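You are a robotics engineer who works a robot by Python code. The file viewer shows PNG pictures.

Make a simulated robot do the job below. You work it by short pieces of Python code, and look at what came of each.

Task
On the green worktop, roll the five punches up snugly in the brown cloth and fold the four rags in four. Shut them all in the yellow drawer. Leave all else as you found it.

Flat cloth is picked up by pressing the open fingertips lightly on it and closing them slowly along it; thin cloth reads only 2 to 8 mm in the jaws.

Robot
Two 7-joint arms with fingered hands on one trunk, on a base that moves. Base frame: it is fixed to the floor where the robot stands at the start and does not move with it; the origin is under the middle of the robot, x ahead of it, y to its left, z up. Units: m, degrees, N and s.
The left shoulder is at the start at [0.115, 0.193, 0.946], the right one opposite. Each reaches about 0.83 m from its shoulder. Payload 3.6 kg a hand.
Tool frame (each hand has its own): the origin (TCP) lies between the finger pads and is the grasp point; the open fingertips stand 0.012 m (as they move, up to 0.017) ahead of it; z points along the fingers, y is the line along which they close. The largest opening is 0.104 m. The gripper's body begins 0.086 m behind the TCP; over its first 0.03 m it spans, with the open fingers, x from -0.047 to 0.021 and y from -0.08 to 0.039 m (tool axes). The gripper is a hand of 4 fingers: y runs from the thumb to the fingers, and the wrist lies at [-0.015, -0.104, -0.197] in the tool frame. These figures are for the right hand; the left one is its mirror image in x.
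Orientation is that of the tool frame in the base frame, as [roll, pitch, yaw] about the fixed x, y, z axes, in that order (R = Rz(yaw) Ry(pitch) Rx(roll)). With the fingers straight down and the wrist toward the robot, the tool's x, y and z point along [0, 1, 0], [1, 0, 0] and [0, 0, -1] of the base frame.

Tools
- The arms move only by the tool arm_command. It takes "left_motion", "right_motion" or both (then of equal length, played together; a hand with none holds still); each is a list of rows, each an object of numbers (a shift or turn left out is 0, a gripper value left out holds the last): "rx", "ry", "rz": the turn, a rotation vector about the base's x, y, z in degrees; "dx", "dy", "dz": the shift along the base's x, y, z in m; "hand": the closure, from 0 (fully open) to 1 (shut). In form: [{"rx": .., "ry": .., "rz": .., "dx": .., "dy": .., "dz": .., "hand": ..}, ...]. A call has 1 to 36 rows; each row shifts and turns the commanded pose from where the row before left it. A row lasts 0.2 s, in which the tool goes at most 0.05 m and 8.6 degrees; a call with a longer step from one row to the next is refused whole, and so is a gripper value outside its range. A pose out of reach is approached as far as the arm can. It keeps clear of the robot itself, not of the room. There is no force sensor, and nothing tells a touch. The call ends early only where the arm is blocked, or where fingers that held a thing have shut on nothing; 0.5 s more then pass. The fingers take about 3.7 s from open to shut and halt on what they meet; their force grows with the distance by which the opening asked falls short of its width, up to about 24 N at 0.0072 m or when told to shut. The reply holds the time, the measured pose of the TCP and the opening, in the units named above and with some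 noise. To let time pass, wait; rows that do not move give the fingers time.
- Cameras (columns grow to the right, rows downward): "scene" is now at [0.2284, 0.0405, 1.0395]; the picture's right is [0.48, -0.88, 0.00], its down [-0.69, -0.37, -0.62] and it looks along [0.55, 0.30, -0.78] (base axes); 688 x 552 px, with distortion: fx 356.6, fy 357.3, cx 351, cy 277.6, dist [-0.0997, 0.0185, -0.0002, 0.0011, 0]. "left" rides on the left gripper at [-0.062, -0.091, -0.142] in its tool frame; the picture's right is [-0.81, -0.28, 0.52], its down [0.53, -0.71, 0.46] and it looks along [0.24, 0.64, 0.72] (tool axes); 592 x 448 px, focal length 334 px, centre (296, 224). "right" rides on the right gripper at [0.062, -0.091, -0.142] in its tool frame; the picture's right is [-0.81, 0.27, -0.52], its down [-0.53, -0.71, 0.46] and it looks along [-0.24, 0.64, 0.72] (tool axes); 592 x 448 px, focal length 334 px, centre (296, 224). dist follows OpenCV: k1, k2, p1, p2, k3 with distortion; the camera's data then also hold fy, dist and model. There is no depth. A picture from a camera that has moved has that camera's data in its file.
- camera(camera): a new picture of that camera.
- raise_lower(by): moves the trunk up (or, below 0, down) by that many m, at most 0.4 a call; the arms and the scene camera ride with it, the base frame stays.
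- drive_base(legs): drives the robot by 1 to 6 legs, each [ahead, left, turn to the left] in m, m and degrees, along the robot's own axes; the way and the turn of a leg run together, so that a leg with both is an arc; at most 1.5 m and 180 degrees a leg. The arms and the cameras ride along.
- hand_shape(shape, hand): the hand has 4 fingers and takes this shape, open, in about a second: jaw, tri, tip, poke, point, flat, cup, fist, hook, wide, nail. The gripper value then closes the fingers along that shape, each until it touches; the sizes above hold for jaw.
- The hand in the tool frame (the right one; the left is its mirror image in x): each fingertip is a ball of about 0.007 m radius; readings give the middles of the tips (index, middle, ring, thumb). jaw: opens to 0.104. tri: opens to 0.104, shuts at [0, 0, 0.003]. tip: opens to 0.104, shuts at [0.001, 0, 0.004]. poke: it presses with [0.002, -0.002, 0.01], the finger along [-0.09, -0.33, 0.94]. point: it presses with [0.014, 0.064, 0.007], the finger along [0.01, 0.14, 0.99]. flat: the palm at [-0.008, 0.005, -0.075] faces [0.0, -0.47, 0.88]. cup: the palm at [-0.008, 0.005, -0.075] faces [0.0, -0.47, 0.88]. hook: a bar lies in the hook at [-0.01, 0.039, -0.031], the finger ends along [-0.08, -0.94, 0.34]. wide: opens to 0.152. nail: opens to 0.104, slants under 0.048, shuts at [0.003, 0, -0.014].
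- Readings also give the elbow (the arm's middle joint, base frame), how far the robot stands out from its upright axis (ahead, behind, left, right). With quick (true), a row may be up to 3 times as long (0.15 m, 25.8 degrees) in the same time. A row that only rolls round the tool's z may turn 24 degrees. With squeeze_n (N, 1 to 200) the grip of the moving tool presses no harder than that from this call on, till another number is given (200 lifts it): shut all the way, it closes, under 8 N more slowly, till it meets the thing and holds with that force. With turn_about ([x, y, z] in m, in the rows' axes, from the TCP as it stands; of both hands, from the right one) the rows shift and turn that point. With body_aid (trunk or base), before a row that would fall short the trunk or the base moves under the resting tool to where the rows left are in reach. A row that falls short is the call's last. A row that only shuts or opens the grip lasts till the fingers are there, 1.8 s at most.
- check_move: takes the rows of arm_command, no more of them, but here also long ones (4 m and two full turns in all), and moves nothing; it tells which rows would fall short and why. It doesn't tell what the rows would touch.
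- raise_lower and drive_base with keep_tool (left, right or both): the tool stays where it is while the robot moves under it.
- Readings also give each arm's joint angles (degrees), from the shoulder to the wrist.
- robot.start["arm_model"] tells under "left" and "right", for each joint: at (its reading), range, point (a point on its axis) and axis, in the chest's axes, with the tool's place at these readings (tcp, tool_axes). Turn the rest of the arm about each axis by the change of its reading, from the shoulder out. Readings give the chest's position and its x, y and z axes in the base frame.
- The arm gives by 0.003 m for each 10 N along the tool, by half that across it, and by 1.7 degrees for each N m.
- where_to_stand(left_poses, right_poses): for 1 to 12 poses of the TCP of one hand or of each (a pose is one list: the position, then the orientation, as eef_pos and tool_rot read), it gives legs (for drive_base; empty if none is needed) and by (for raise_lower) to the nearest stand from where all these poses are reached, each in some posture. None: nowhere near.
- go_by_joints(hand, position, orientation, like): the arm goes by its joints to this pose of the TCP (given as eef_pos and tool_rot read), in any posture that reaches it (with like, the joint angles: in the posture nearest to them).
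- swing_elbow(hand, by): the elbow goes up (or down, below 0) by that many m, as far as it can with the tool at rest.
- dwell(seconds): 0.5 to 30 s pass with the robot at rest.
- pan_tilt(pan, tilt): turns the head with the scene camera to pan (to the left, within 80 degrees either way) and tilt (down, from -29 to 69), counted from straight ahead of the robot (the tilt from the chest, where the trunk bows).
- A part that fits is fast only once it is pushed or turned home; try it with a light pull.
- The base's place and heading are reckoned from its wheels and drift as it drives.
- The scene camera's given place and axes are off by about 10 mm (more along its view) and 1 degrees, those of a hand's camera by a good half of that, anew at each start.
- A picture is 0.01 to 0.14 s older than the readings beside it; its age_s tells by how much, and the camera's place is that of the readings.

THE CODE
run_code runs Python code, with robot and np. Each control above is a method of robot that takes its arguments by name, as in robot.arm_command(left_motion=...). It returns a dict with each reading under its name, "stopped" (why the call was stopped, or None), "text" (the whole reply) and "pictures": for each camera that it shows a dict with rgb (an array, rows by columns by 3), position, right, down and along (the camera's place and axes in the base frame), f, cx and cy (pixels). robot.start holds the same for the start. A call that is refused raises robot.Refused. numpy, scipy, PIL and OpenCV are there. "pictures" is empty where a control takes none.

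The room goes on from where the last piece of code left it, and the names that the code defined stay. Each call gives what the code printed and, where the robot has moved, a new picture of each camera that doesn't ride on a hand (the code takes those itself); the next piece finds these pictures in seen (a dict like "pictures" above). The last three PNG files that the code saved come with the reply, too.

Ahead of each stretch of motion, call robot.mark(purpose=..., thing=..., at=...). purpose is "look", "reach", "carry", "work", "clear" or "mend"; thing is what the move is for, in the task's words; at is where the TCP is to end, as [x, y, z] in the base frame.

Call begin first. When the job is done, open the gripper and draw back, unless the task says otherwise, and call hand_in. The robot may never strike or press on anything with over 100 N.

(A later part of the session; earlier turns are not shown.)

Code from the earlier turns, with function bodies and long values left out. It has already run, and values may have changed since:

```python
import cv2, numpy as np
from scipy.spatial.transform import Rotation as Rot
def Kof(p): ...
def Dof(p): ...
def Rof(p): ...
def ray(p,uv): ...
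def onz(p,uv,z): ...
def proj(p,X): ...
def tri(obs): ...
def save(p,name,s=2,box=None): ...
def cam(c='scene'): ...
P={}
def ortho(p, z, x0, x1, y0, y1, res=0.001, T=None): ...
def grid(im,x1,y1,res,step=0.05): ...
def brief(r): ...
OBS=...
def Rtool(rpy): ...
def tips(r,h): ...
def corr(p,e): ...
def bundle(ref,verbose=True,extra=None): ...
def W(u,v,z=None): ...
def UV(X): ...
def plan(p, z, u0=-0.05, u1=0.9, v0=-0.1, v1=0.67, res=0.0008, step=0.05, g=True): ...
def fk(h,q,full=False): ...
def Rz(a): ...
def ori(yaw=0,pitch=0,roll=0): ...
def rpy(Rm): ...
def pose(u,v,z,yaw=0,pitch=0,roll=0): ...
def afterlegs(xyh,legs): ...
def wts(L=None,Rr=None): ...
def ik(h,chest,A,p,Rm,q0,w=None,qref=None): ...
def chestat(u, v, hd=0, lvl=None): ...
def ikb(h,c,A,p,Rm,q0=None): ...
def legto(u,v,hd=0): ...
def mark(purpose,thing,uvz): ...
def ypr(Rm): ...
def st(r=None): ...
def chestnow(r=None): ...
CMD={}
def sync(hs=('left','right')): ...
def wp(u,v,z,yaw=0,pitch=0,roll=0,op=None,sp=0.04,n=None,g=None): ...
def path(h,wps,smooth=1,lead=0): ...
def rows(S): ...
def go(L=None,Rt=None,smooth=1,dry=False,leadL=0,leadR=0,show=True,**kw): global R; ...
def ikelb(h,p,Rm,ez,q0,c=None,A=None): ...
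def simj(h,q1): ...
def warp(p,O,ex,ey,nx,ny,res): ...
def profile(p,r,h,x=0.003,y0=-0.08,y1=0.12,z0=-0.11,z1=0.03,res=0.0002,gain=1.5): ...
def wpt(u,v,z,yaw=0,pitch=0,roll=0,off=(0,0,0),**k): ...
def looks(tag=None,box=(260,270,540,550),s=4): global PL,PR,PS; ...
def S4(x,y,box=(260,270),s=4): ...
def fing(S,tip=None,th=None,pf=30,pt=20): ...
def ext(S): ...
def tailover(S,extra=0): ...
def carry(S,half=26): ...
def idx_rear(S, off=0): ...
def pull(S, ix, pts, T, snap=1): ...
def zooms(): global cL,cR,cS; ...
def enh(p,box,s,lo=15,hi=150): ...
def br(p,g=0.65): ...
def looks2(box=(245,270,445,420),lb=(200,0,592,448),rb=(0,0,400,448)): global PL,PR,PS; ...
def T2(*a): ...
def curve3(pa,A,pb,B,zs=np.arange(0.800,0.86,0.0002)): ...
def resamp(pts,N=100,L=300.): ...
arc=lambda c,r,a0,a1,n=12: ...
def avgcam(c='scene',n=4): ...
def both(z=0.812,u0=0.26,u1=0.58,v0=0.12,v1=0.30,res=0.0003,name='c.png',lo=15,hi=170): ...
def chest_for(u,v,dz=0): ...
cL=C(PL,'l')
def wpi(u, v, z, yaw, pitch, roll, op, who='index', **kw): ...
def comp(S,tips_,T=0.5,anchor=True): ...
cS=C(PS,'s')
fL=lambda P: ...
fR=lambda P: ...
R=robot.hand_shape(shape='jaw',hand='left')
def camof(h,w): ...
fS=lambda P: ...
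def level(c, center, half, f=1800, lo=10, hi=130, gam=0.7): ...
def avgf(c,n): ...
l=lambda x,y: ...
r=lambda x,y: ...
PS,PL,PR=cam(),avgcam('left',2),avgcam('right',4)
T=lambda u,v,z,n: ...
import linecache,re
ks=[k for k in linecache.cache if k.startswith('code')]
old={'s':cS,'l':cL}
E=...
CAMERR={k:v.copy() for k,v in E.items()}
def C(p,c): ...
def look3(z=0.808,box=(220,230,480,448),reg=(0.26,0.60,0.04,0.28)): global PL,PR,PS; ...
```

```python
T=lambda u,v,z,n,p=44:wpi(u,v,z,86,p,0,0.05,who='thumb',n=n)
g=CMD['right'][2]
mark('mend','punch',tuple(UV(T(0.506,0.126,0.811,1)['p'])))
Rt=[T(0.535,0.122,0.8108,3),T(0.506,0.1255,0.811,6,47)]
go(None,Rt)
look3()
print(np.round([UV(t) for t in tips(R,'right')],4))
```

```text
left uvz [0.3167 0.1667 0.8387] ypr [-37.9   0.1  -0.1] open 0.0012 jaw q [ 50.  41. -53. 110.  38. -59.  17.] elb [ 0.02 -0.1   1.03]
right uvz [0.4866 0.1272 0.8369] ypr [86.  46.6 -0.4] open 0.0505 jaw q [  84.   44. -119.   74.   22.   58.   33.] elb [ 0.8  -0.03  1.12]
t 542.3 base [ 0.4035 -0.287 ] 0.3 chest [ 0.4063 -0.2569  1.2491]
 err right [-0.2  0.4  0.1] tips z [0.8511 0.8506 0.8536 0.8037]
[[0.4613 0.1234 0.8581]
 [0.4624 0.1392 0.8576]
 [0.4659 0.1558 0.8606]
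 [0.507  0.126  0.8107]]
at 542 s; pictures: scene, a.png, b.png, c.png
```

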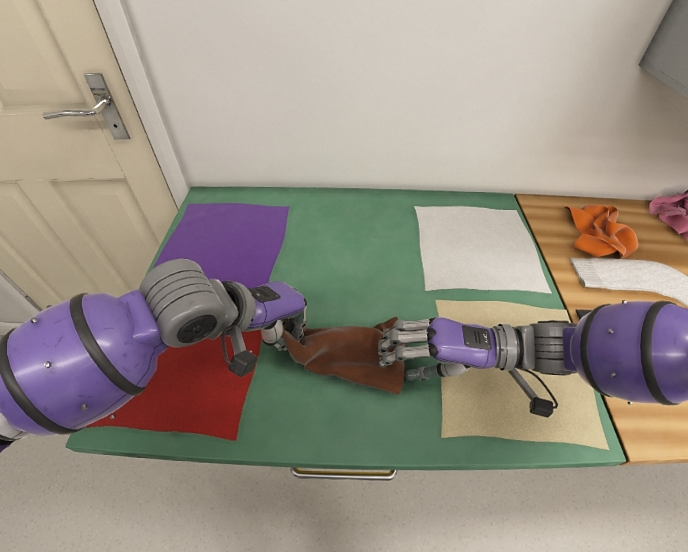

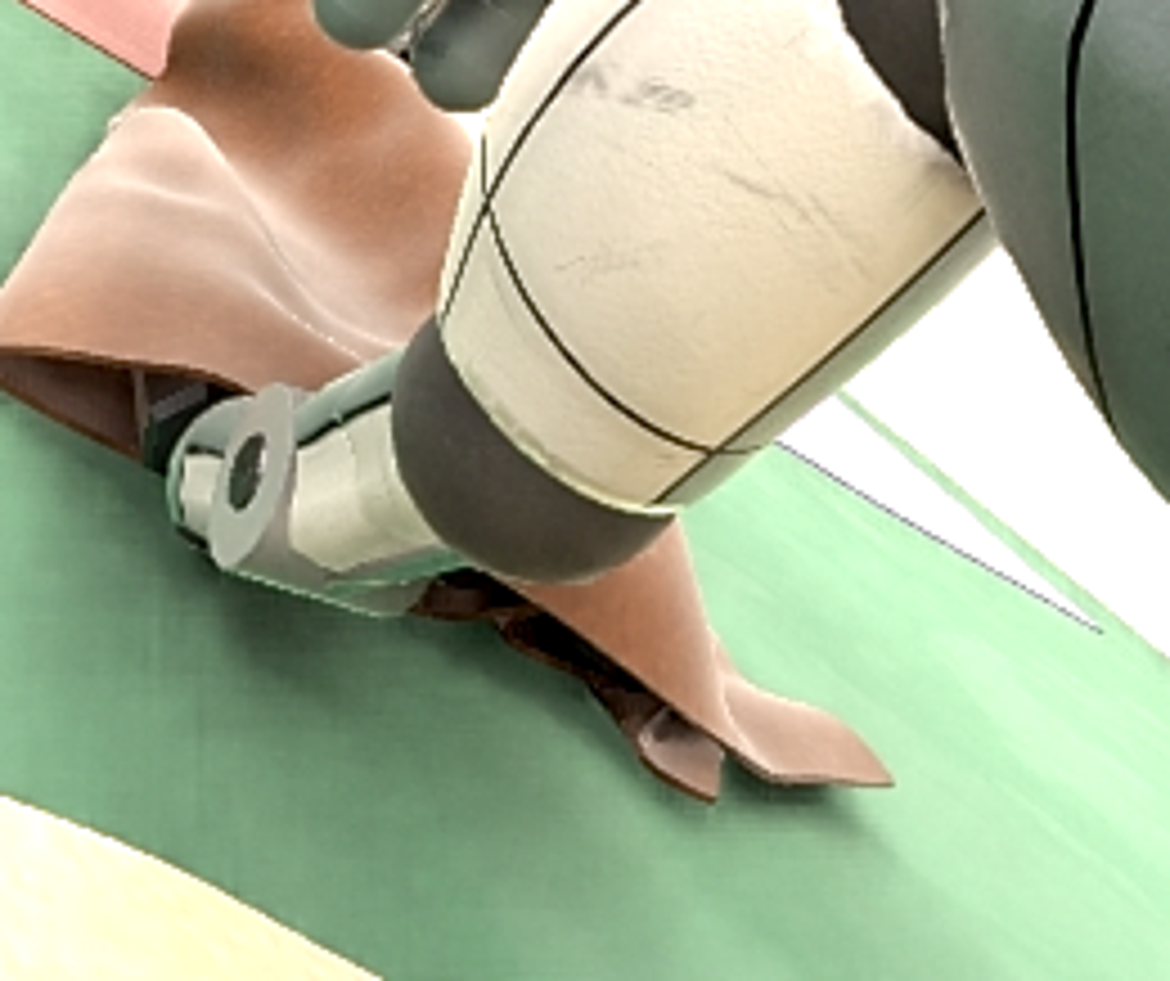

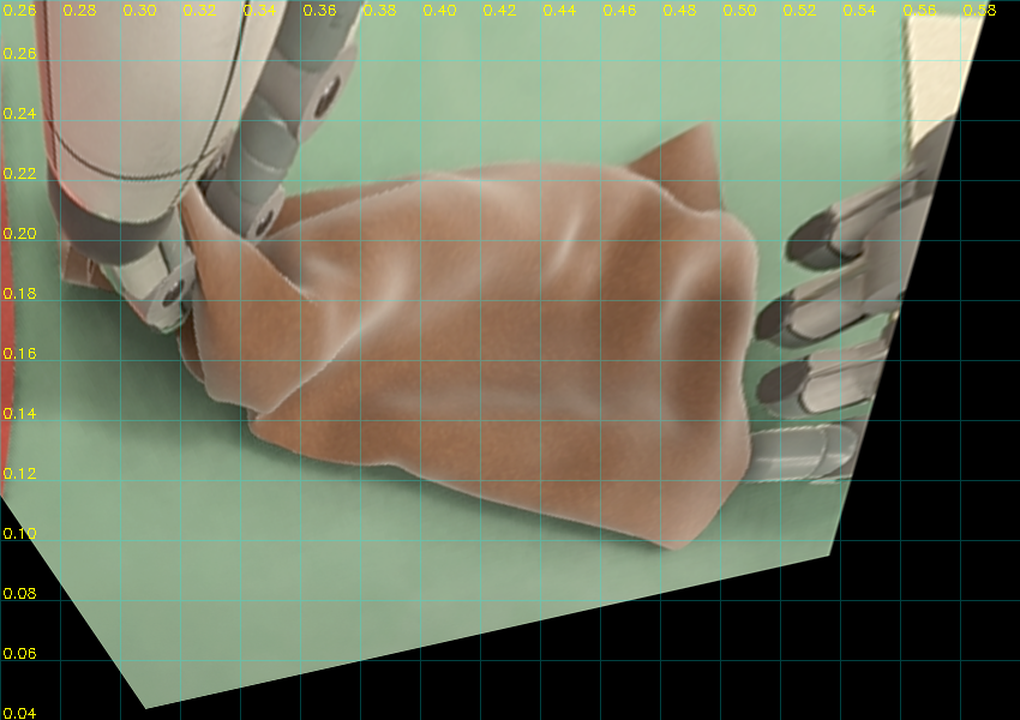

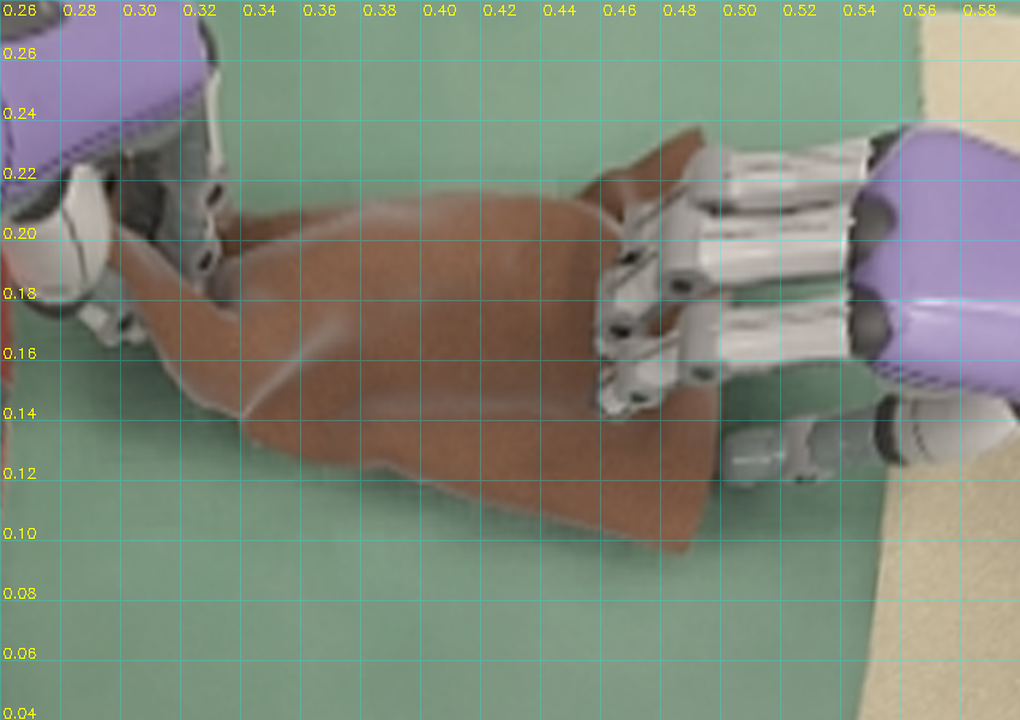

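```python
mark('mend','punch',tuple(UV(T(0.491,0.147,0.811,1,49)['p'])))
Rt=[T(0.502,0.1185,0.8108,3,48),T(0.490,0.120,0.8108,4,49),T(0.510,0.124,0.8125,2,49),T(0.512,0.1465,0.812,2,49),T(0.505,0.147,0.811,2,49),T(0.491,0.147,0.811,4,49),T(0.520,0.140,0.815,3,48),T(0.530,0.115,0.828,2,46)]
go(None,Rt,smooth=0)
look3(box=(230,270,500,448))
print(np.round([UV(t) for t in tips(R,'right')],4))
```

```text
left uvz [0.3167 0.1667 0.839 ] ypr [-37.9   0.1  -0.1] open 0.0012 jaw q [ 50.  41. -53. 110.  38. -59.  17.] elb [ 0.02 -0.1   1.03]
right uvz [0.5097 0.1165 0.8542] ypr [85.7 45.8 -0.4] open 0.0505 jaw q [  87.   50. -120.   80.   20.   57.   34.] elb [ 0.82 -0.04  1.14]
t 547.3 base [ 0.4035 -0.287 ] 0.3 chest [ 0.4063 -0.2565  1.248 ]
 err right [-0.6  0.2  0.7] tips z [0.868  0.8675 0.8706 0.8212]
[[0.4841 0.1128 0.875 ]
 [0.4852 0.1287 0.8745]
 [0.4888 0.1452 0.8776]
 [0.5304 0.1152 0.8282]]
at 547 s; pictures: scene, a.png, b.png, c.png
```

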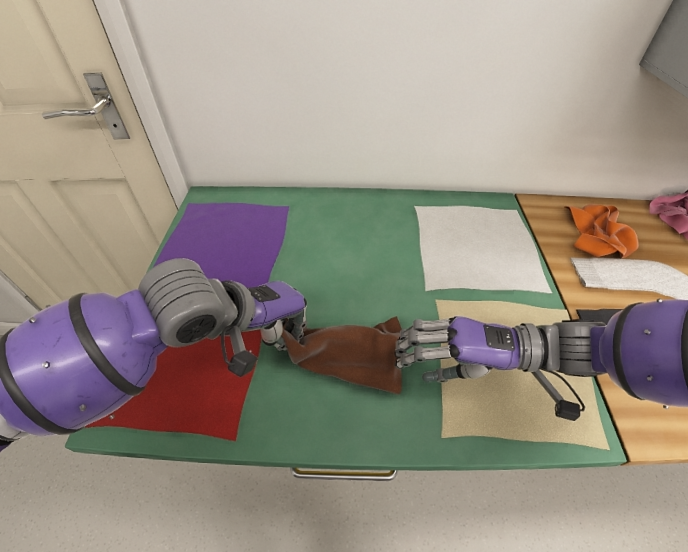

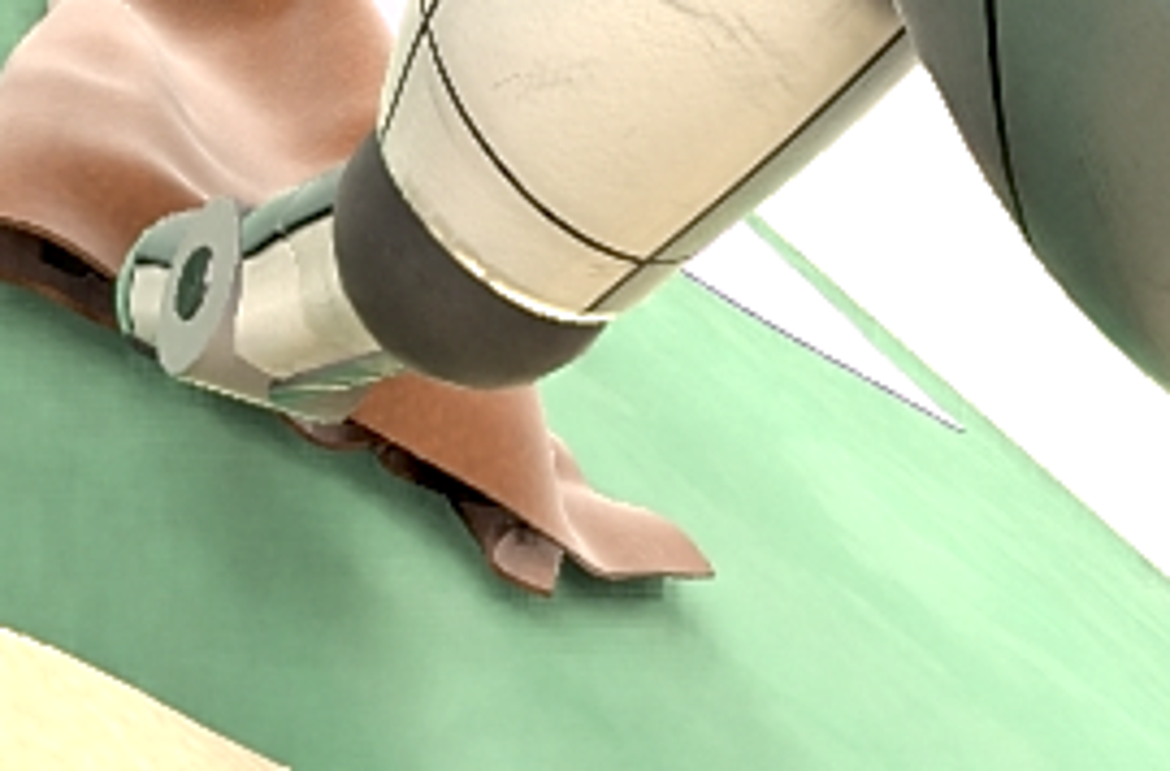

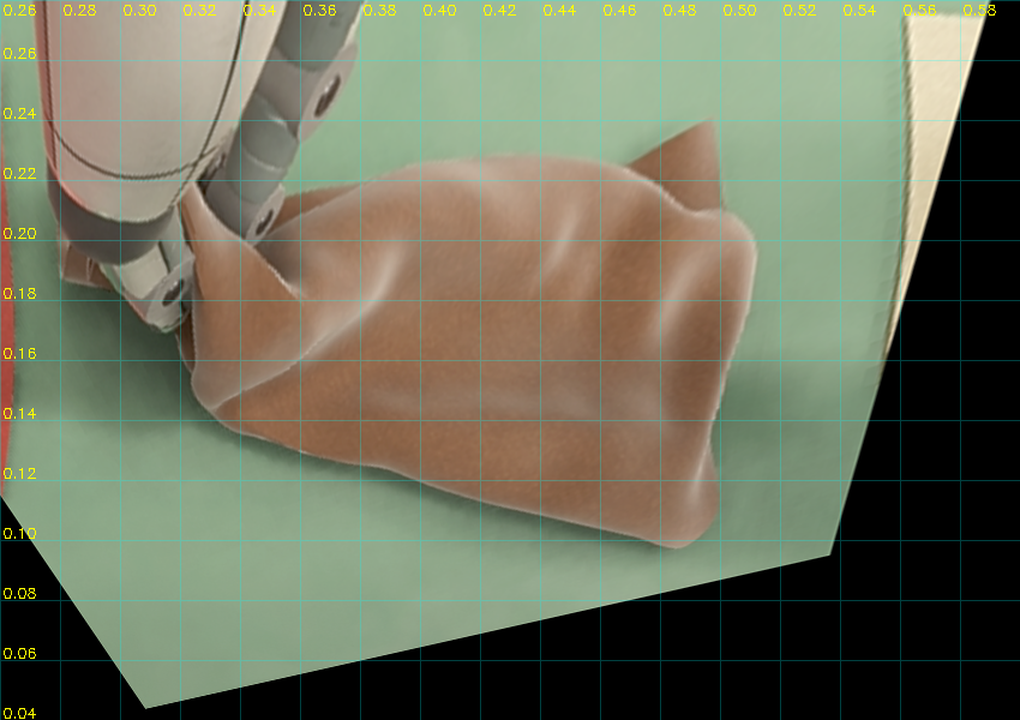

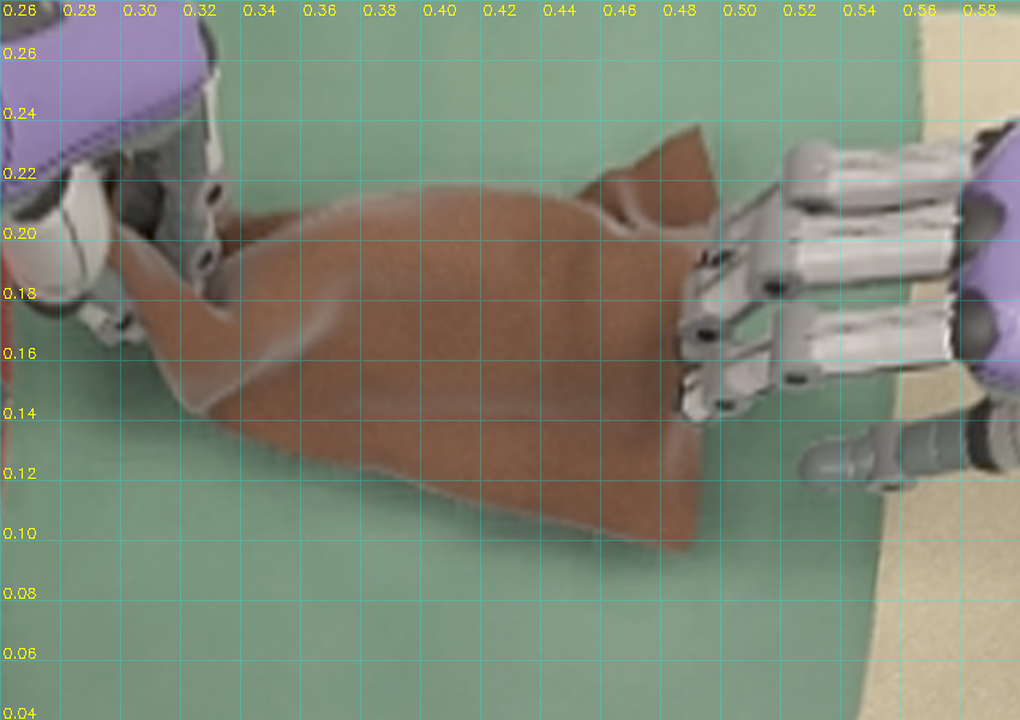

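```python
for h in ('left','right'):
    g=CMD[h][2];sync([h]);CMD[h][2]=g
mark('reach','brown cloth',tuple(UV(T(0.492,0.226,0.825,1,42)['p'])))
L=[wp(0.317,0.167,0.830,-38,0,0,op=0.004,n=2),wp(0.317,0.167,0.830,-38,0,0,op=0.045,n=7),wp(0.312,0.170,0.865,-38,-4,0,op=0.065,n=3),wpi(0.305,0.225,0.855,-36,-15,0,0.098,n=5)]
Rt=[T(0.525,0.17,0.84,5,44),T(0.494,0.228,0.826,5,42)]
go(L,Rt)
PS,PL,PR=avgcam('scene',2),avgcam('left',2),avgcam('right',3);zooms()
save(np.hstack([br(PL)['rgb'],br(PR)['rgb']]),'a.png',1.5)
save(plan(br(cL),0.804,0.22,0.56,0.06,0.30,res=0.0004,step=0.02),'b.png',1.2)
save(plan(br(cS),0.804,0.22,0.56,0.06,0.30,res=0.0004,step=0.02),'c.png',1.2)
```

```text
left uvz [0.2741 0.1811 0.8724] ypr [-35.8 -14.9   0.2] open 0.0937 jaw q [ 62.  40. -53. 104.  51. -77.  13.] elb [ 0.03 -0.06  1.06]
right uvz [0.4728 0.2295 0.8501] ypr [86.1 41.9  0.1] open 0.0505 jaw q [  88.   30. -118.   50.   19.   64.   48.] elb [0.73 0.02 1.12]
t 551.1 base [ 0.4035 -0.287 ] 0.3 chest [ 0.4064 -0.2566  1.248 ]
 err left [ 0.4 -0.9 -0.5] tips z [0.8478 0.8477 0.8498 0.8781]
 err right [0.2 0.  0.1] tips z [0.8621 0.8617 0.8651 0.8186]
at 551 s; pictures: scene, a.png, b.png, c.png
```

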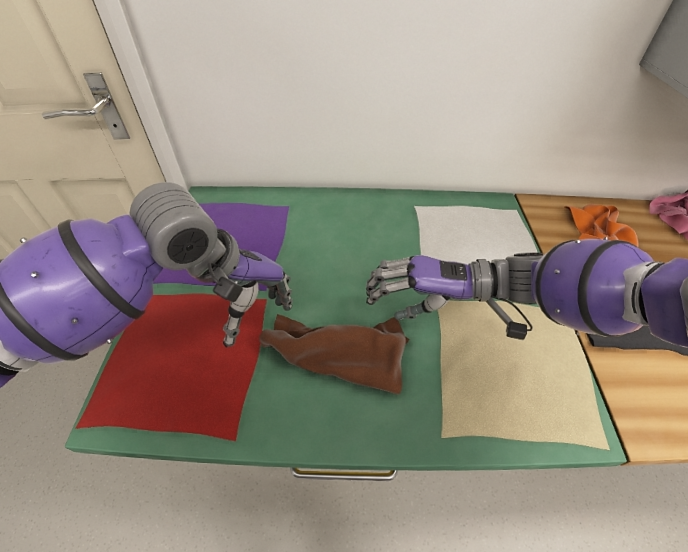

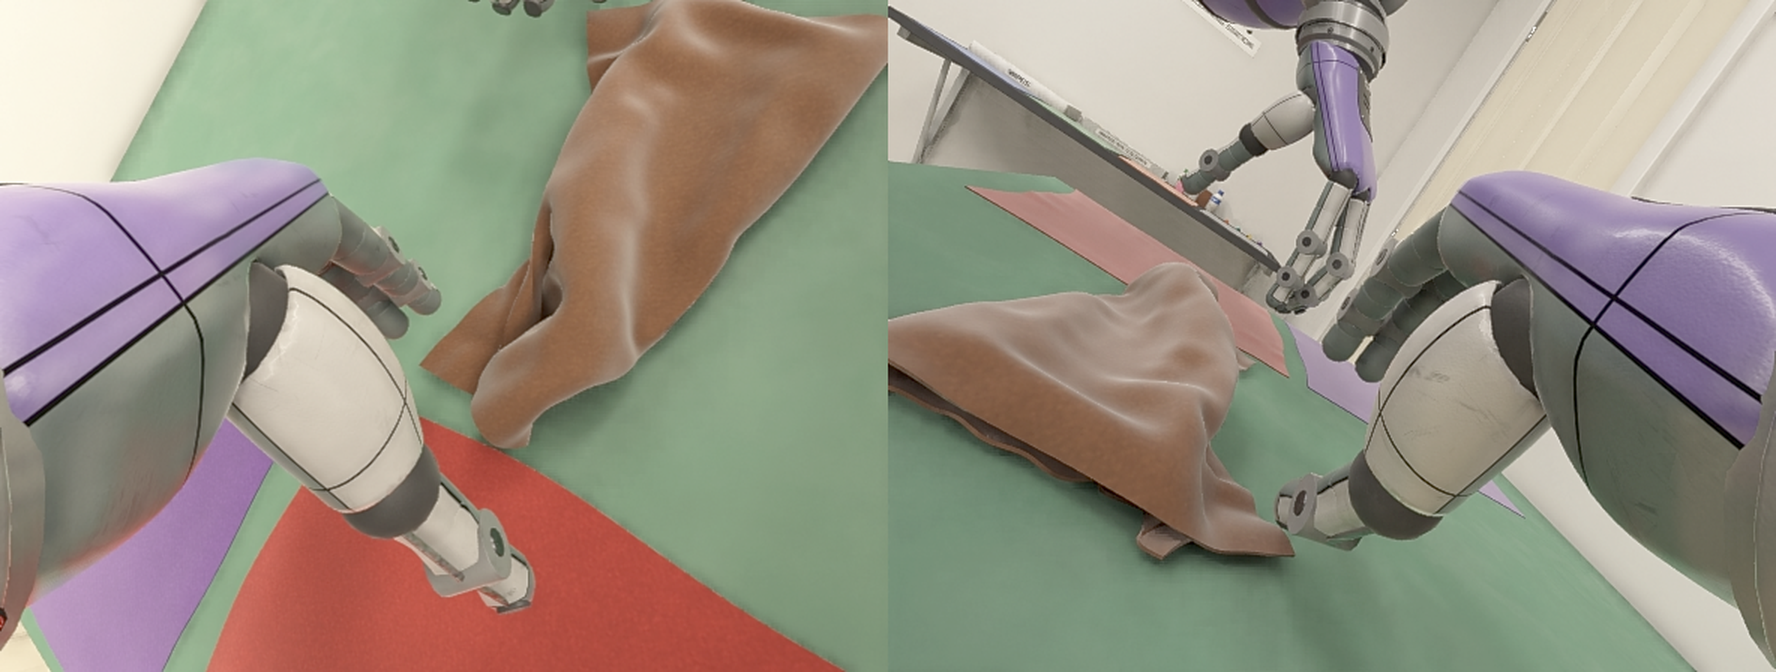

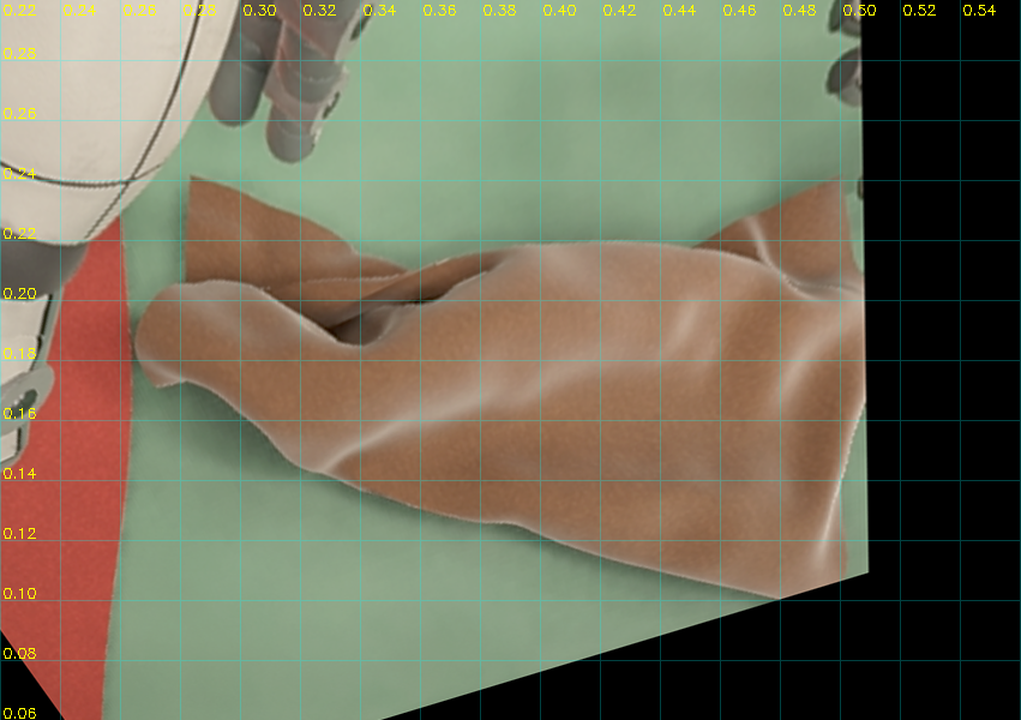

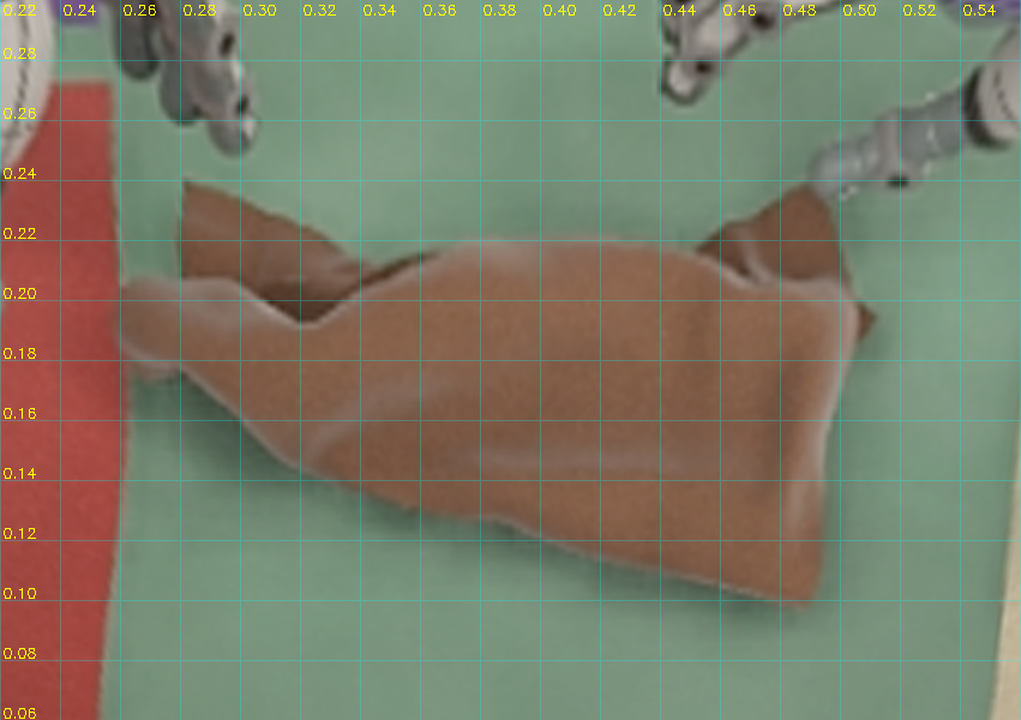

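```python
I=lambda u,v,z,n,y=-36:wpi(u,v,z,y,-15,0,0.098,n=n)
mark('work','brown cloth',tuple(UV(T(0.498,0.278,0.8083,1,42)['p'])))
L=[I(0.297,0.224,0.825,3),I(0.296,0.223,0.8083,3),I(0.296,0.223,0.8083,1),I(0.292,0.270,0.8083,9)]
Rt=[T(0.490,0.227,0.818,3,42),T(0.489,0.226,0.8083,3,42),T(0.489,0.226,0.8083,1,42),T(0.498,0.278,0.8083,9,42)]
go(L,Rt)
def look4(reg=(0.22,0.56,0.08,0.34),z=0.806):
    global PS,PL,PR
    PS,PL,PR=avgcam('scene',2),avgcam('left',2),avgcam('right',3);zooms()
    save(np.hstack([br(PL)['rgb'],br(PR)['rgb']]),'a.png',1.5)
    save(plan(br(cL),z,*reg,res=0.0004,step=0.02),'b.png',1.2)
    save(plan(br(cS),z,*reg,res=0.0004,step=0.02),'c.png',1.2)
look4()
```

```text
rows 16 right hand would fall short: row 13, 14, 15, 16 (row 13: the arm is stretched; short by 0.005 m and 0.0 degrees; the last pose is in reach with the trunk moved by -0.1 m; with body_aid the robot looks for a place from which the rows are in reach)
left fingertips at the last pose, as now bent (base frame): [[0.595, 0.335, 0.807], [0.578, 0.341, 0.807], [0.563, 0.347, 0.81], [0.553, 0.236, 0.838]]
right fingertips at the last pose, as now bent (base frame): [[0.738, 0.388, 0.851], [0.735, 0.404, 0.851], [0.733, 0.42, 0.854], [0.785, 0.405, 0.808]]
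Traceback (most recent call last):
  File "code205", line 5, in <module>
    go(L,Rt)
    ~~^^^^^^
  File "code14", line 45, in go
    if not ok: raise RuntimeError('check failed')
               ^^^^^^^^^^^^^^^^^^^^^^^^^^^^^^^^^^
RuntimeError: check failed
at 551 s; pictures: scene
```

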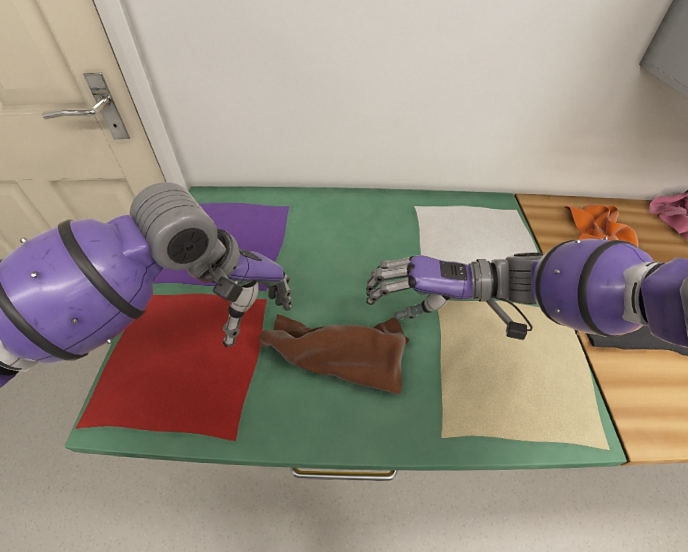

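```python
L=[I(0.300,0.224,0.845,6),I(0.297,0.224,0.825,4),I(0.296,0.223,0.8083,3),I(0.296,0.223,0.8083,1),I(0.292,0.270,0.8083,9)]
Rt=[wpi(0.478,0.238,0.852,56,8,0,0.075,n=6),I(0.488,0.228,0.825,4,34),I(0.488,0.226,0.8083,3,34),I(0.488,0.226,0.8083,1,34),I(0.497,0.278,0.8083,9,34)]
print(go(L,Rt,dry=True))
S=path('right',Rt,1)
for s in S[:14]:
    op=0.104*(1-s[2]);print(np.round(UV(s[0]+s[1]@np.array([0,-op/2-0.007,0.003])),3),np.round(UV(s[0]+s[1]@np.array([0.006,op/2+0.007,0.003])),3))
```

```text
rows 23 in reach
True
[0.494 0.228 0.826] [0.446 0.225 0.869]
[0.505 0.222 0.827] [0.45  0.226 0.868]
[0.515 0.216 0.829] [0.454 0.227 0.866]
[0.525 0.21  0.831] [0.458 0.228 0.863]
[0.534 0.203 0.833] [0.463 0.229 0.86 ]
[0.543 0.196 0.837] [0.468 0.231 0.857]
[0.549 0.187 0.84 ] [0.473 0.232 0.852]
[0.552 0.176 0.843] [0.475 0.231 0.847]
[0.552 0.163 0.846] [0.477 0.23  0.84 ]
[0.551 0.15  0.85 ] [0.479 0.227 0.833]
[0.55  0.141 0.852] [0.482 0.226 0.826]
[0.548 0.138 0.849] [0.483 0.224 0.82 ]
[0.548 0.137 0.843] [0.483 0.223 0.814]
[0.548 0.137 0.839] [0.483 0.223 0.81 ]
at 551 s; pictures: scene
```

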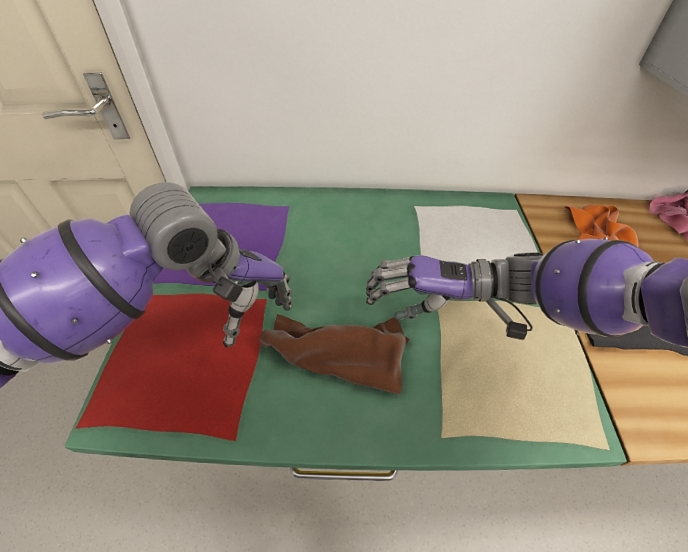

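```python
L=[I(0.300,0.226,0.845,6),I(0.297,0.226,0.825,4),I(0.295,0.225,0.8083,3),I(0.295,0.225,0.8083,1),I(0.291,0.272,0.8083,9)]
Rt=[wpi(0.480,0.240,0.854,56,8,0,0.075,n=6),I(0.492,0.230,0.826,4,34),I(0.492,0.228,0.8083,3,34),I(0.492,0.228,0.8083,1,34),I(0.501,0.280,0.8083,9,34)]
mark('work','brown cloth',tuple(UV(Rt[-1]['p'])))
go(L,Rt)
def look4(reg=(0.22,0.56,0.08,0.34),z=0.806):
    global PS,PL,PR
    PS,PL,PR=avgcam('scene',2),avgcam('left',2),avgcam('right',3);zooms()
    save(np.hstack([br(PL)['rgb'],br(PR)['rgb']]),'a.png',1.5)
    save(plan(br(cS),z,*reg,res=0.0004,step=0.02),'b.png',1.2)
    both(z,*reg,res=0.0004,lo=15,hi=190)
look4()
```

```text
left uvz [0.2612 0.2289 0.8268] ypr [-36.  -14.4   0.2] open 0.096 jaw q [ 63.  34. -54.  86.  52. -69.   3.] elb [ 0.06 -0.04  1.05]
right uvz [0.5309 0.2353 0.8266] ypr [ 34.1 -15.    0.2] open 0.0951 jaw q [ 108.   32. -124.   85.   78.  -35.   29.] elb [0.74 0.04 1.21]
t 556.1 base [ 0.4035 -0.287 ] 0.3 chest [ 0.4064 -0.2572  1.2487]
 err left [ 1.5 -0.1  0.6] tips z [0.803  0.8001 0.8047 0.8321]
 err right [ 0.2 -0.6  0.4] tips z [0.801  0.8012 0.8043 0.8312]
at 556 s; pictures: scene, a.png, b.png, c.png
```

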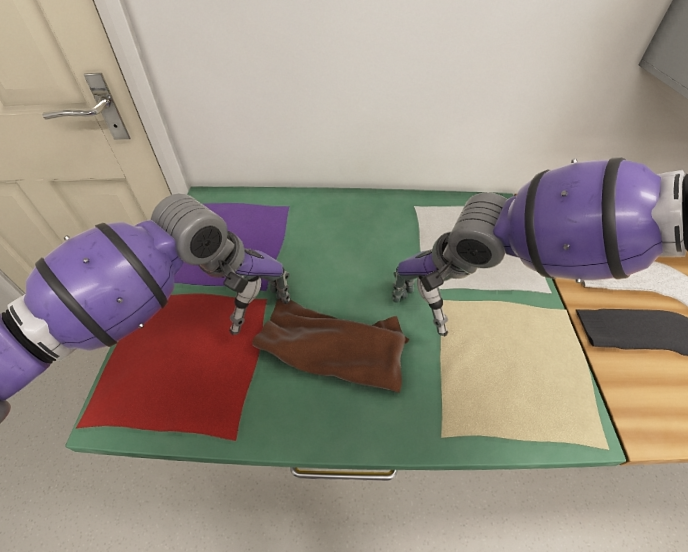

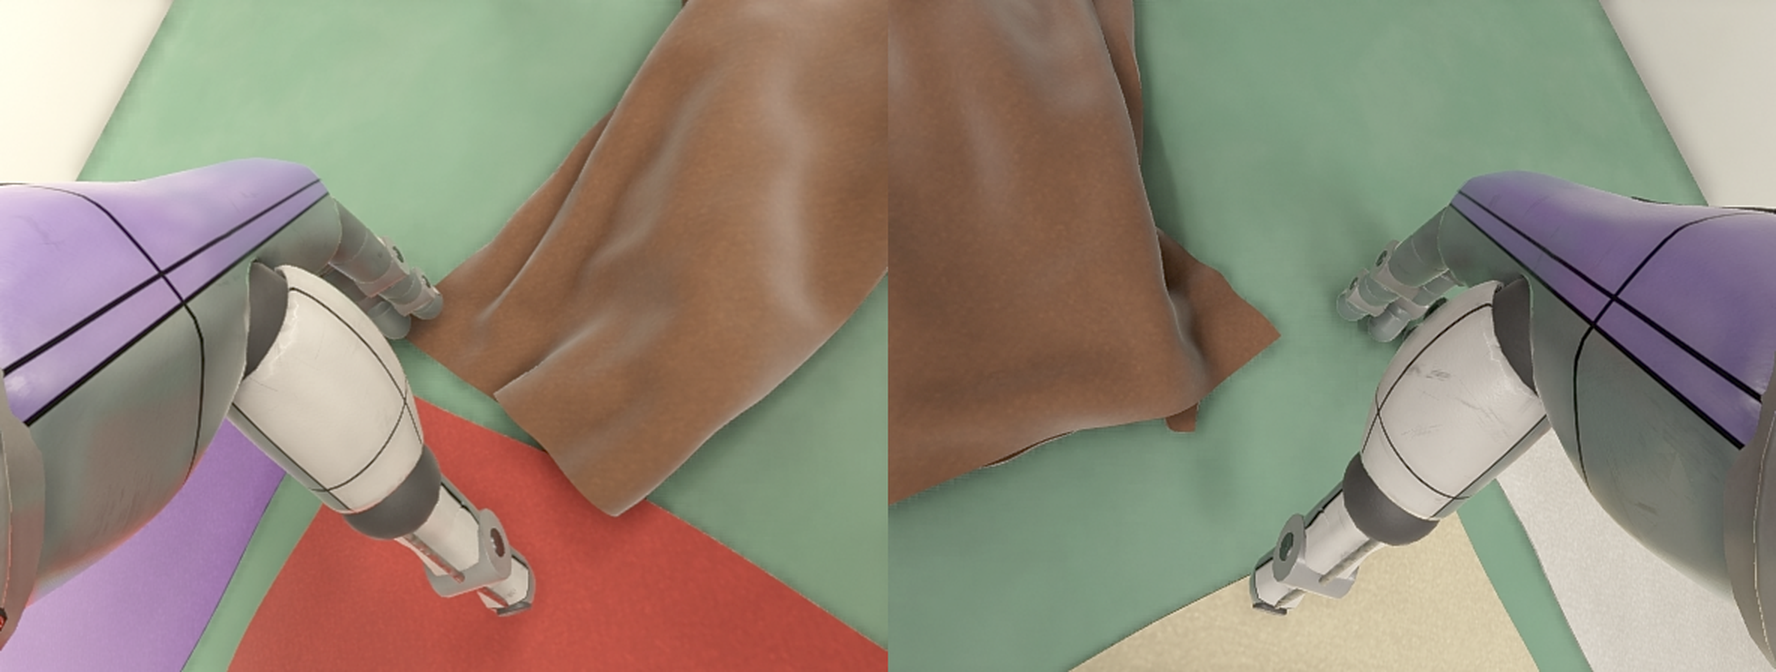

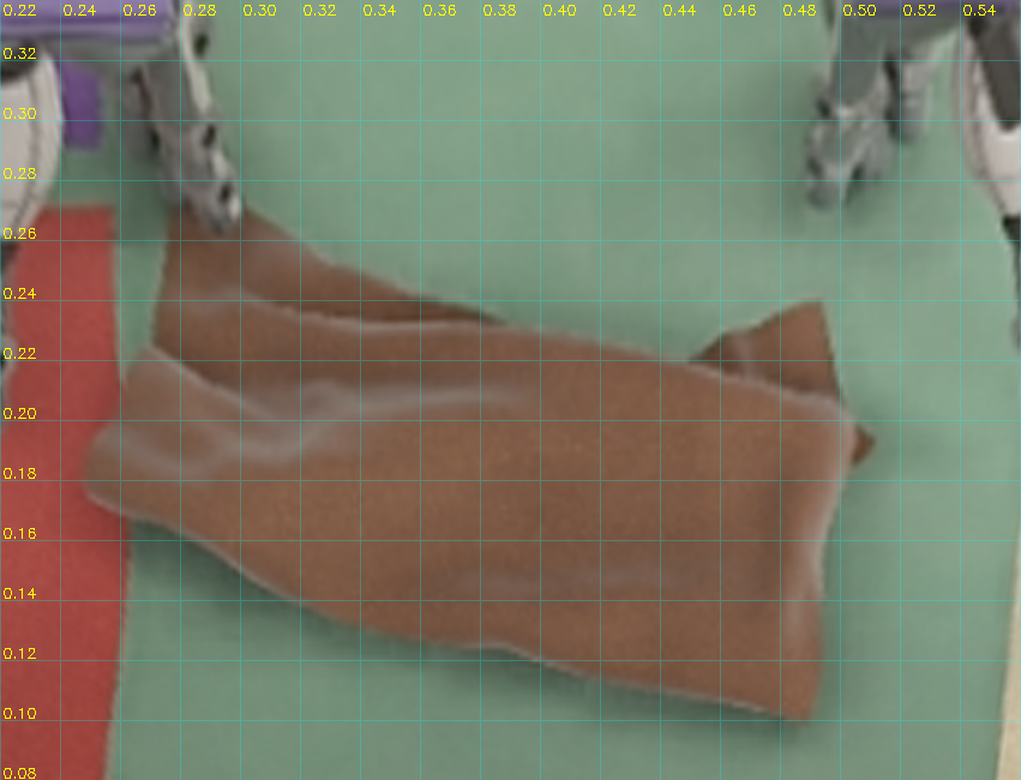

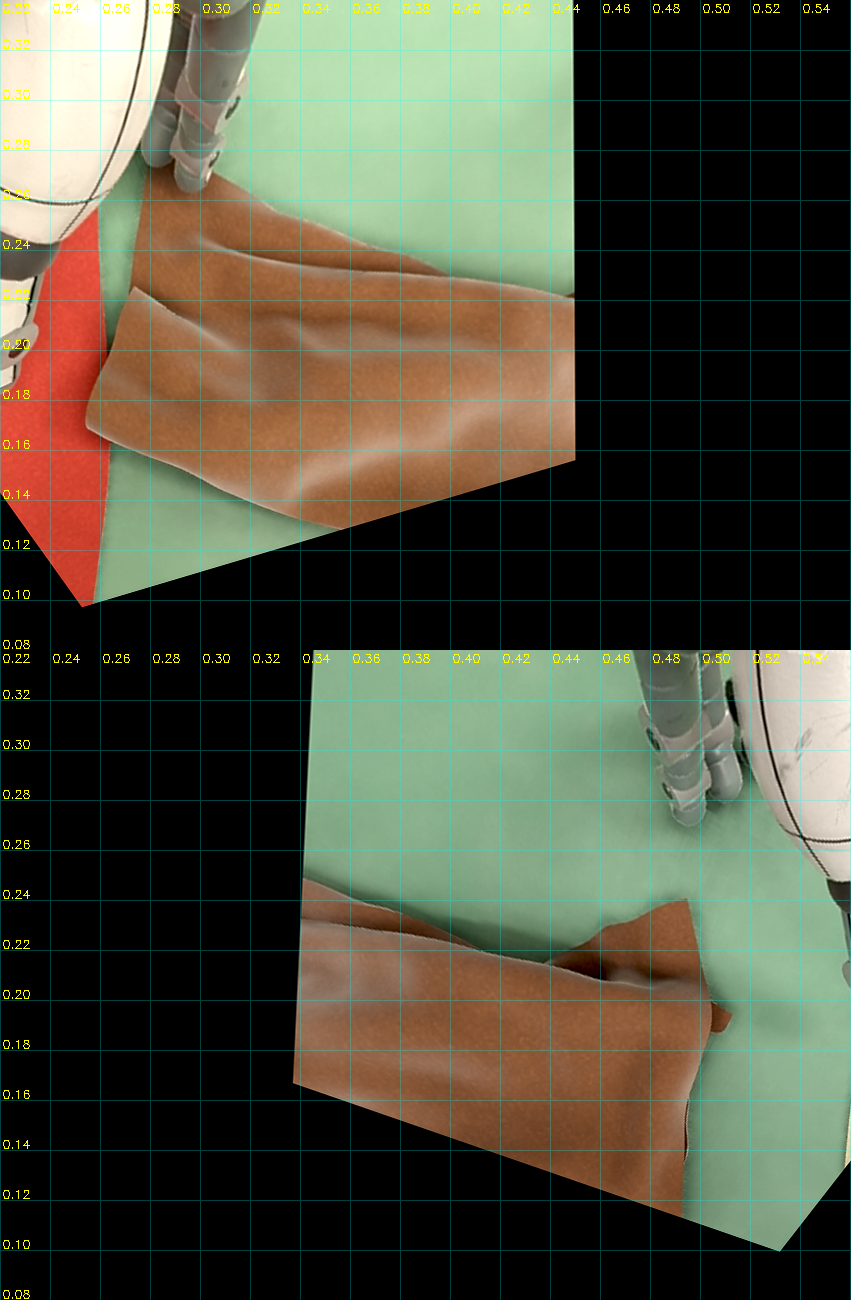

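```python
Rt=[I(0.497,0.262,0.822,2,34),I(0.490,0.228,0.822,2,34),I(0.489,0.2255,0.8068,3,34),I(0.489,0.2255,0.8068,1,34),I(0.495,0.258,0.8068,7,34)]
mark('work','brown cloth',tuple(UV(Rt[-1]['p'])))
go(None,Rt)
look4()
```

```text
left uvz [0.2609 0.2288 0.8263] ypr [-35.8 -14.6   0.1] open 0.0951 jaw q [ 63.  34. -54.  86.  51. -69.   3.] elb [ 0.06 -0.04  1.05]
right uvz [0.5241 0.2141 0.8267] ypr [ 34.3 -14.5  -0.1] open 0.0951 jaw q [ 108.   34. -124.   90.   71.  -35.   36.] elb [0.75 0.03 1.21]
t 559.4 base [ 0.4035 -0.287 ] 0.3 chest [ 0.4063 -0.2575  1.2492]
 err right [-0.6  0.2  2. ] tips z [0.8016 0.8017 0.8047 0.8308]
at 559 s; pictures: scene, a.png, b.png, c.png
```

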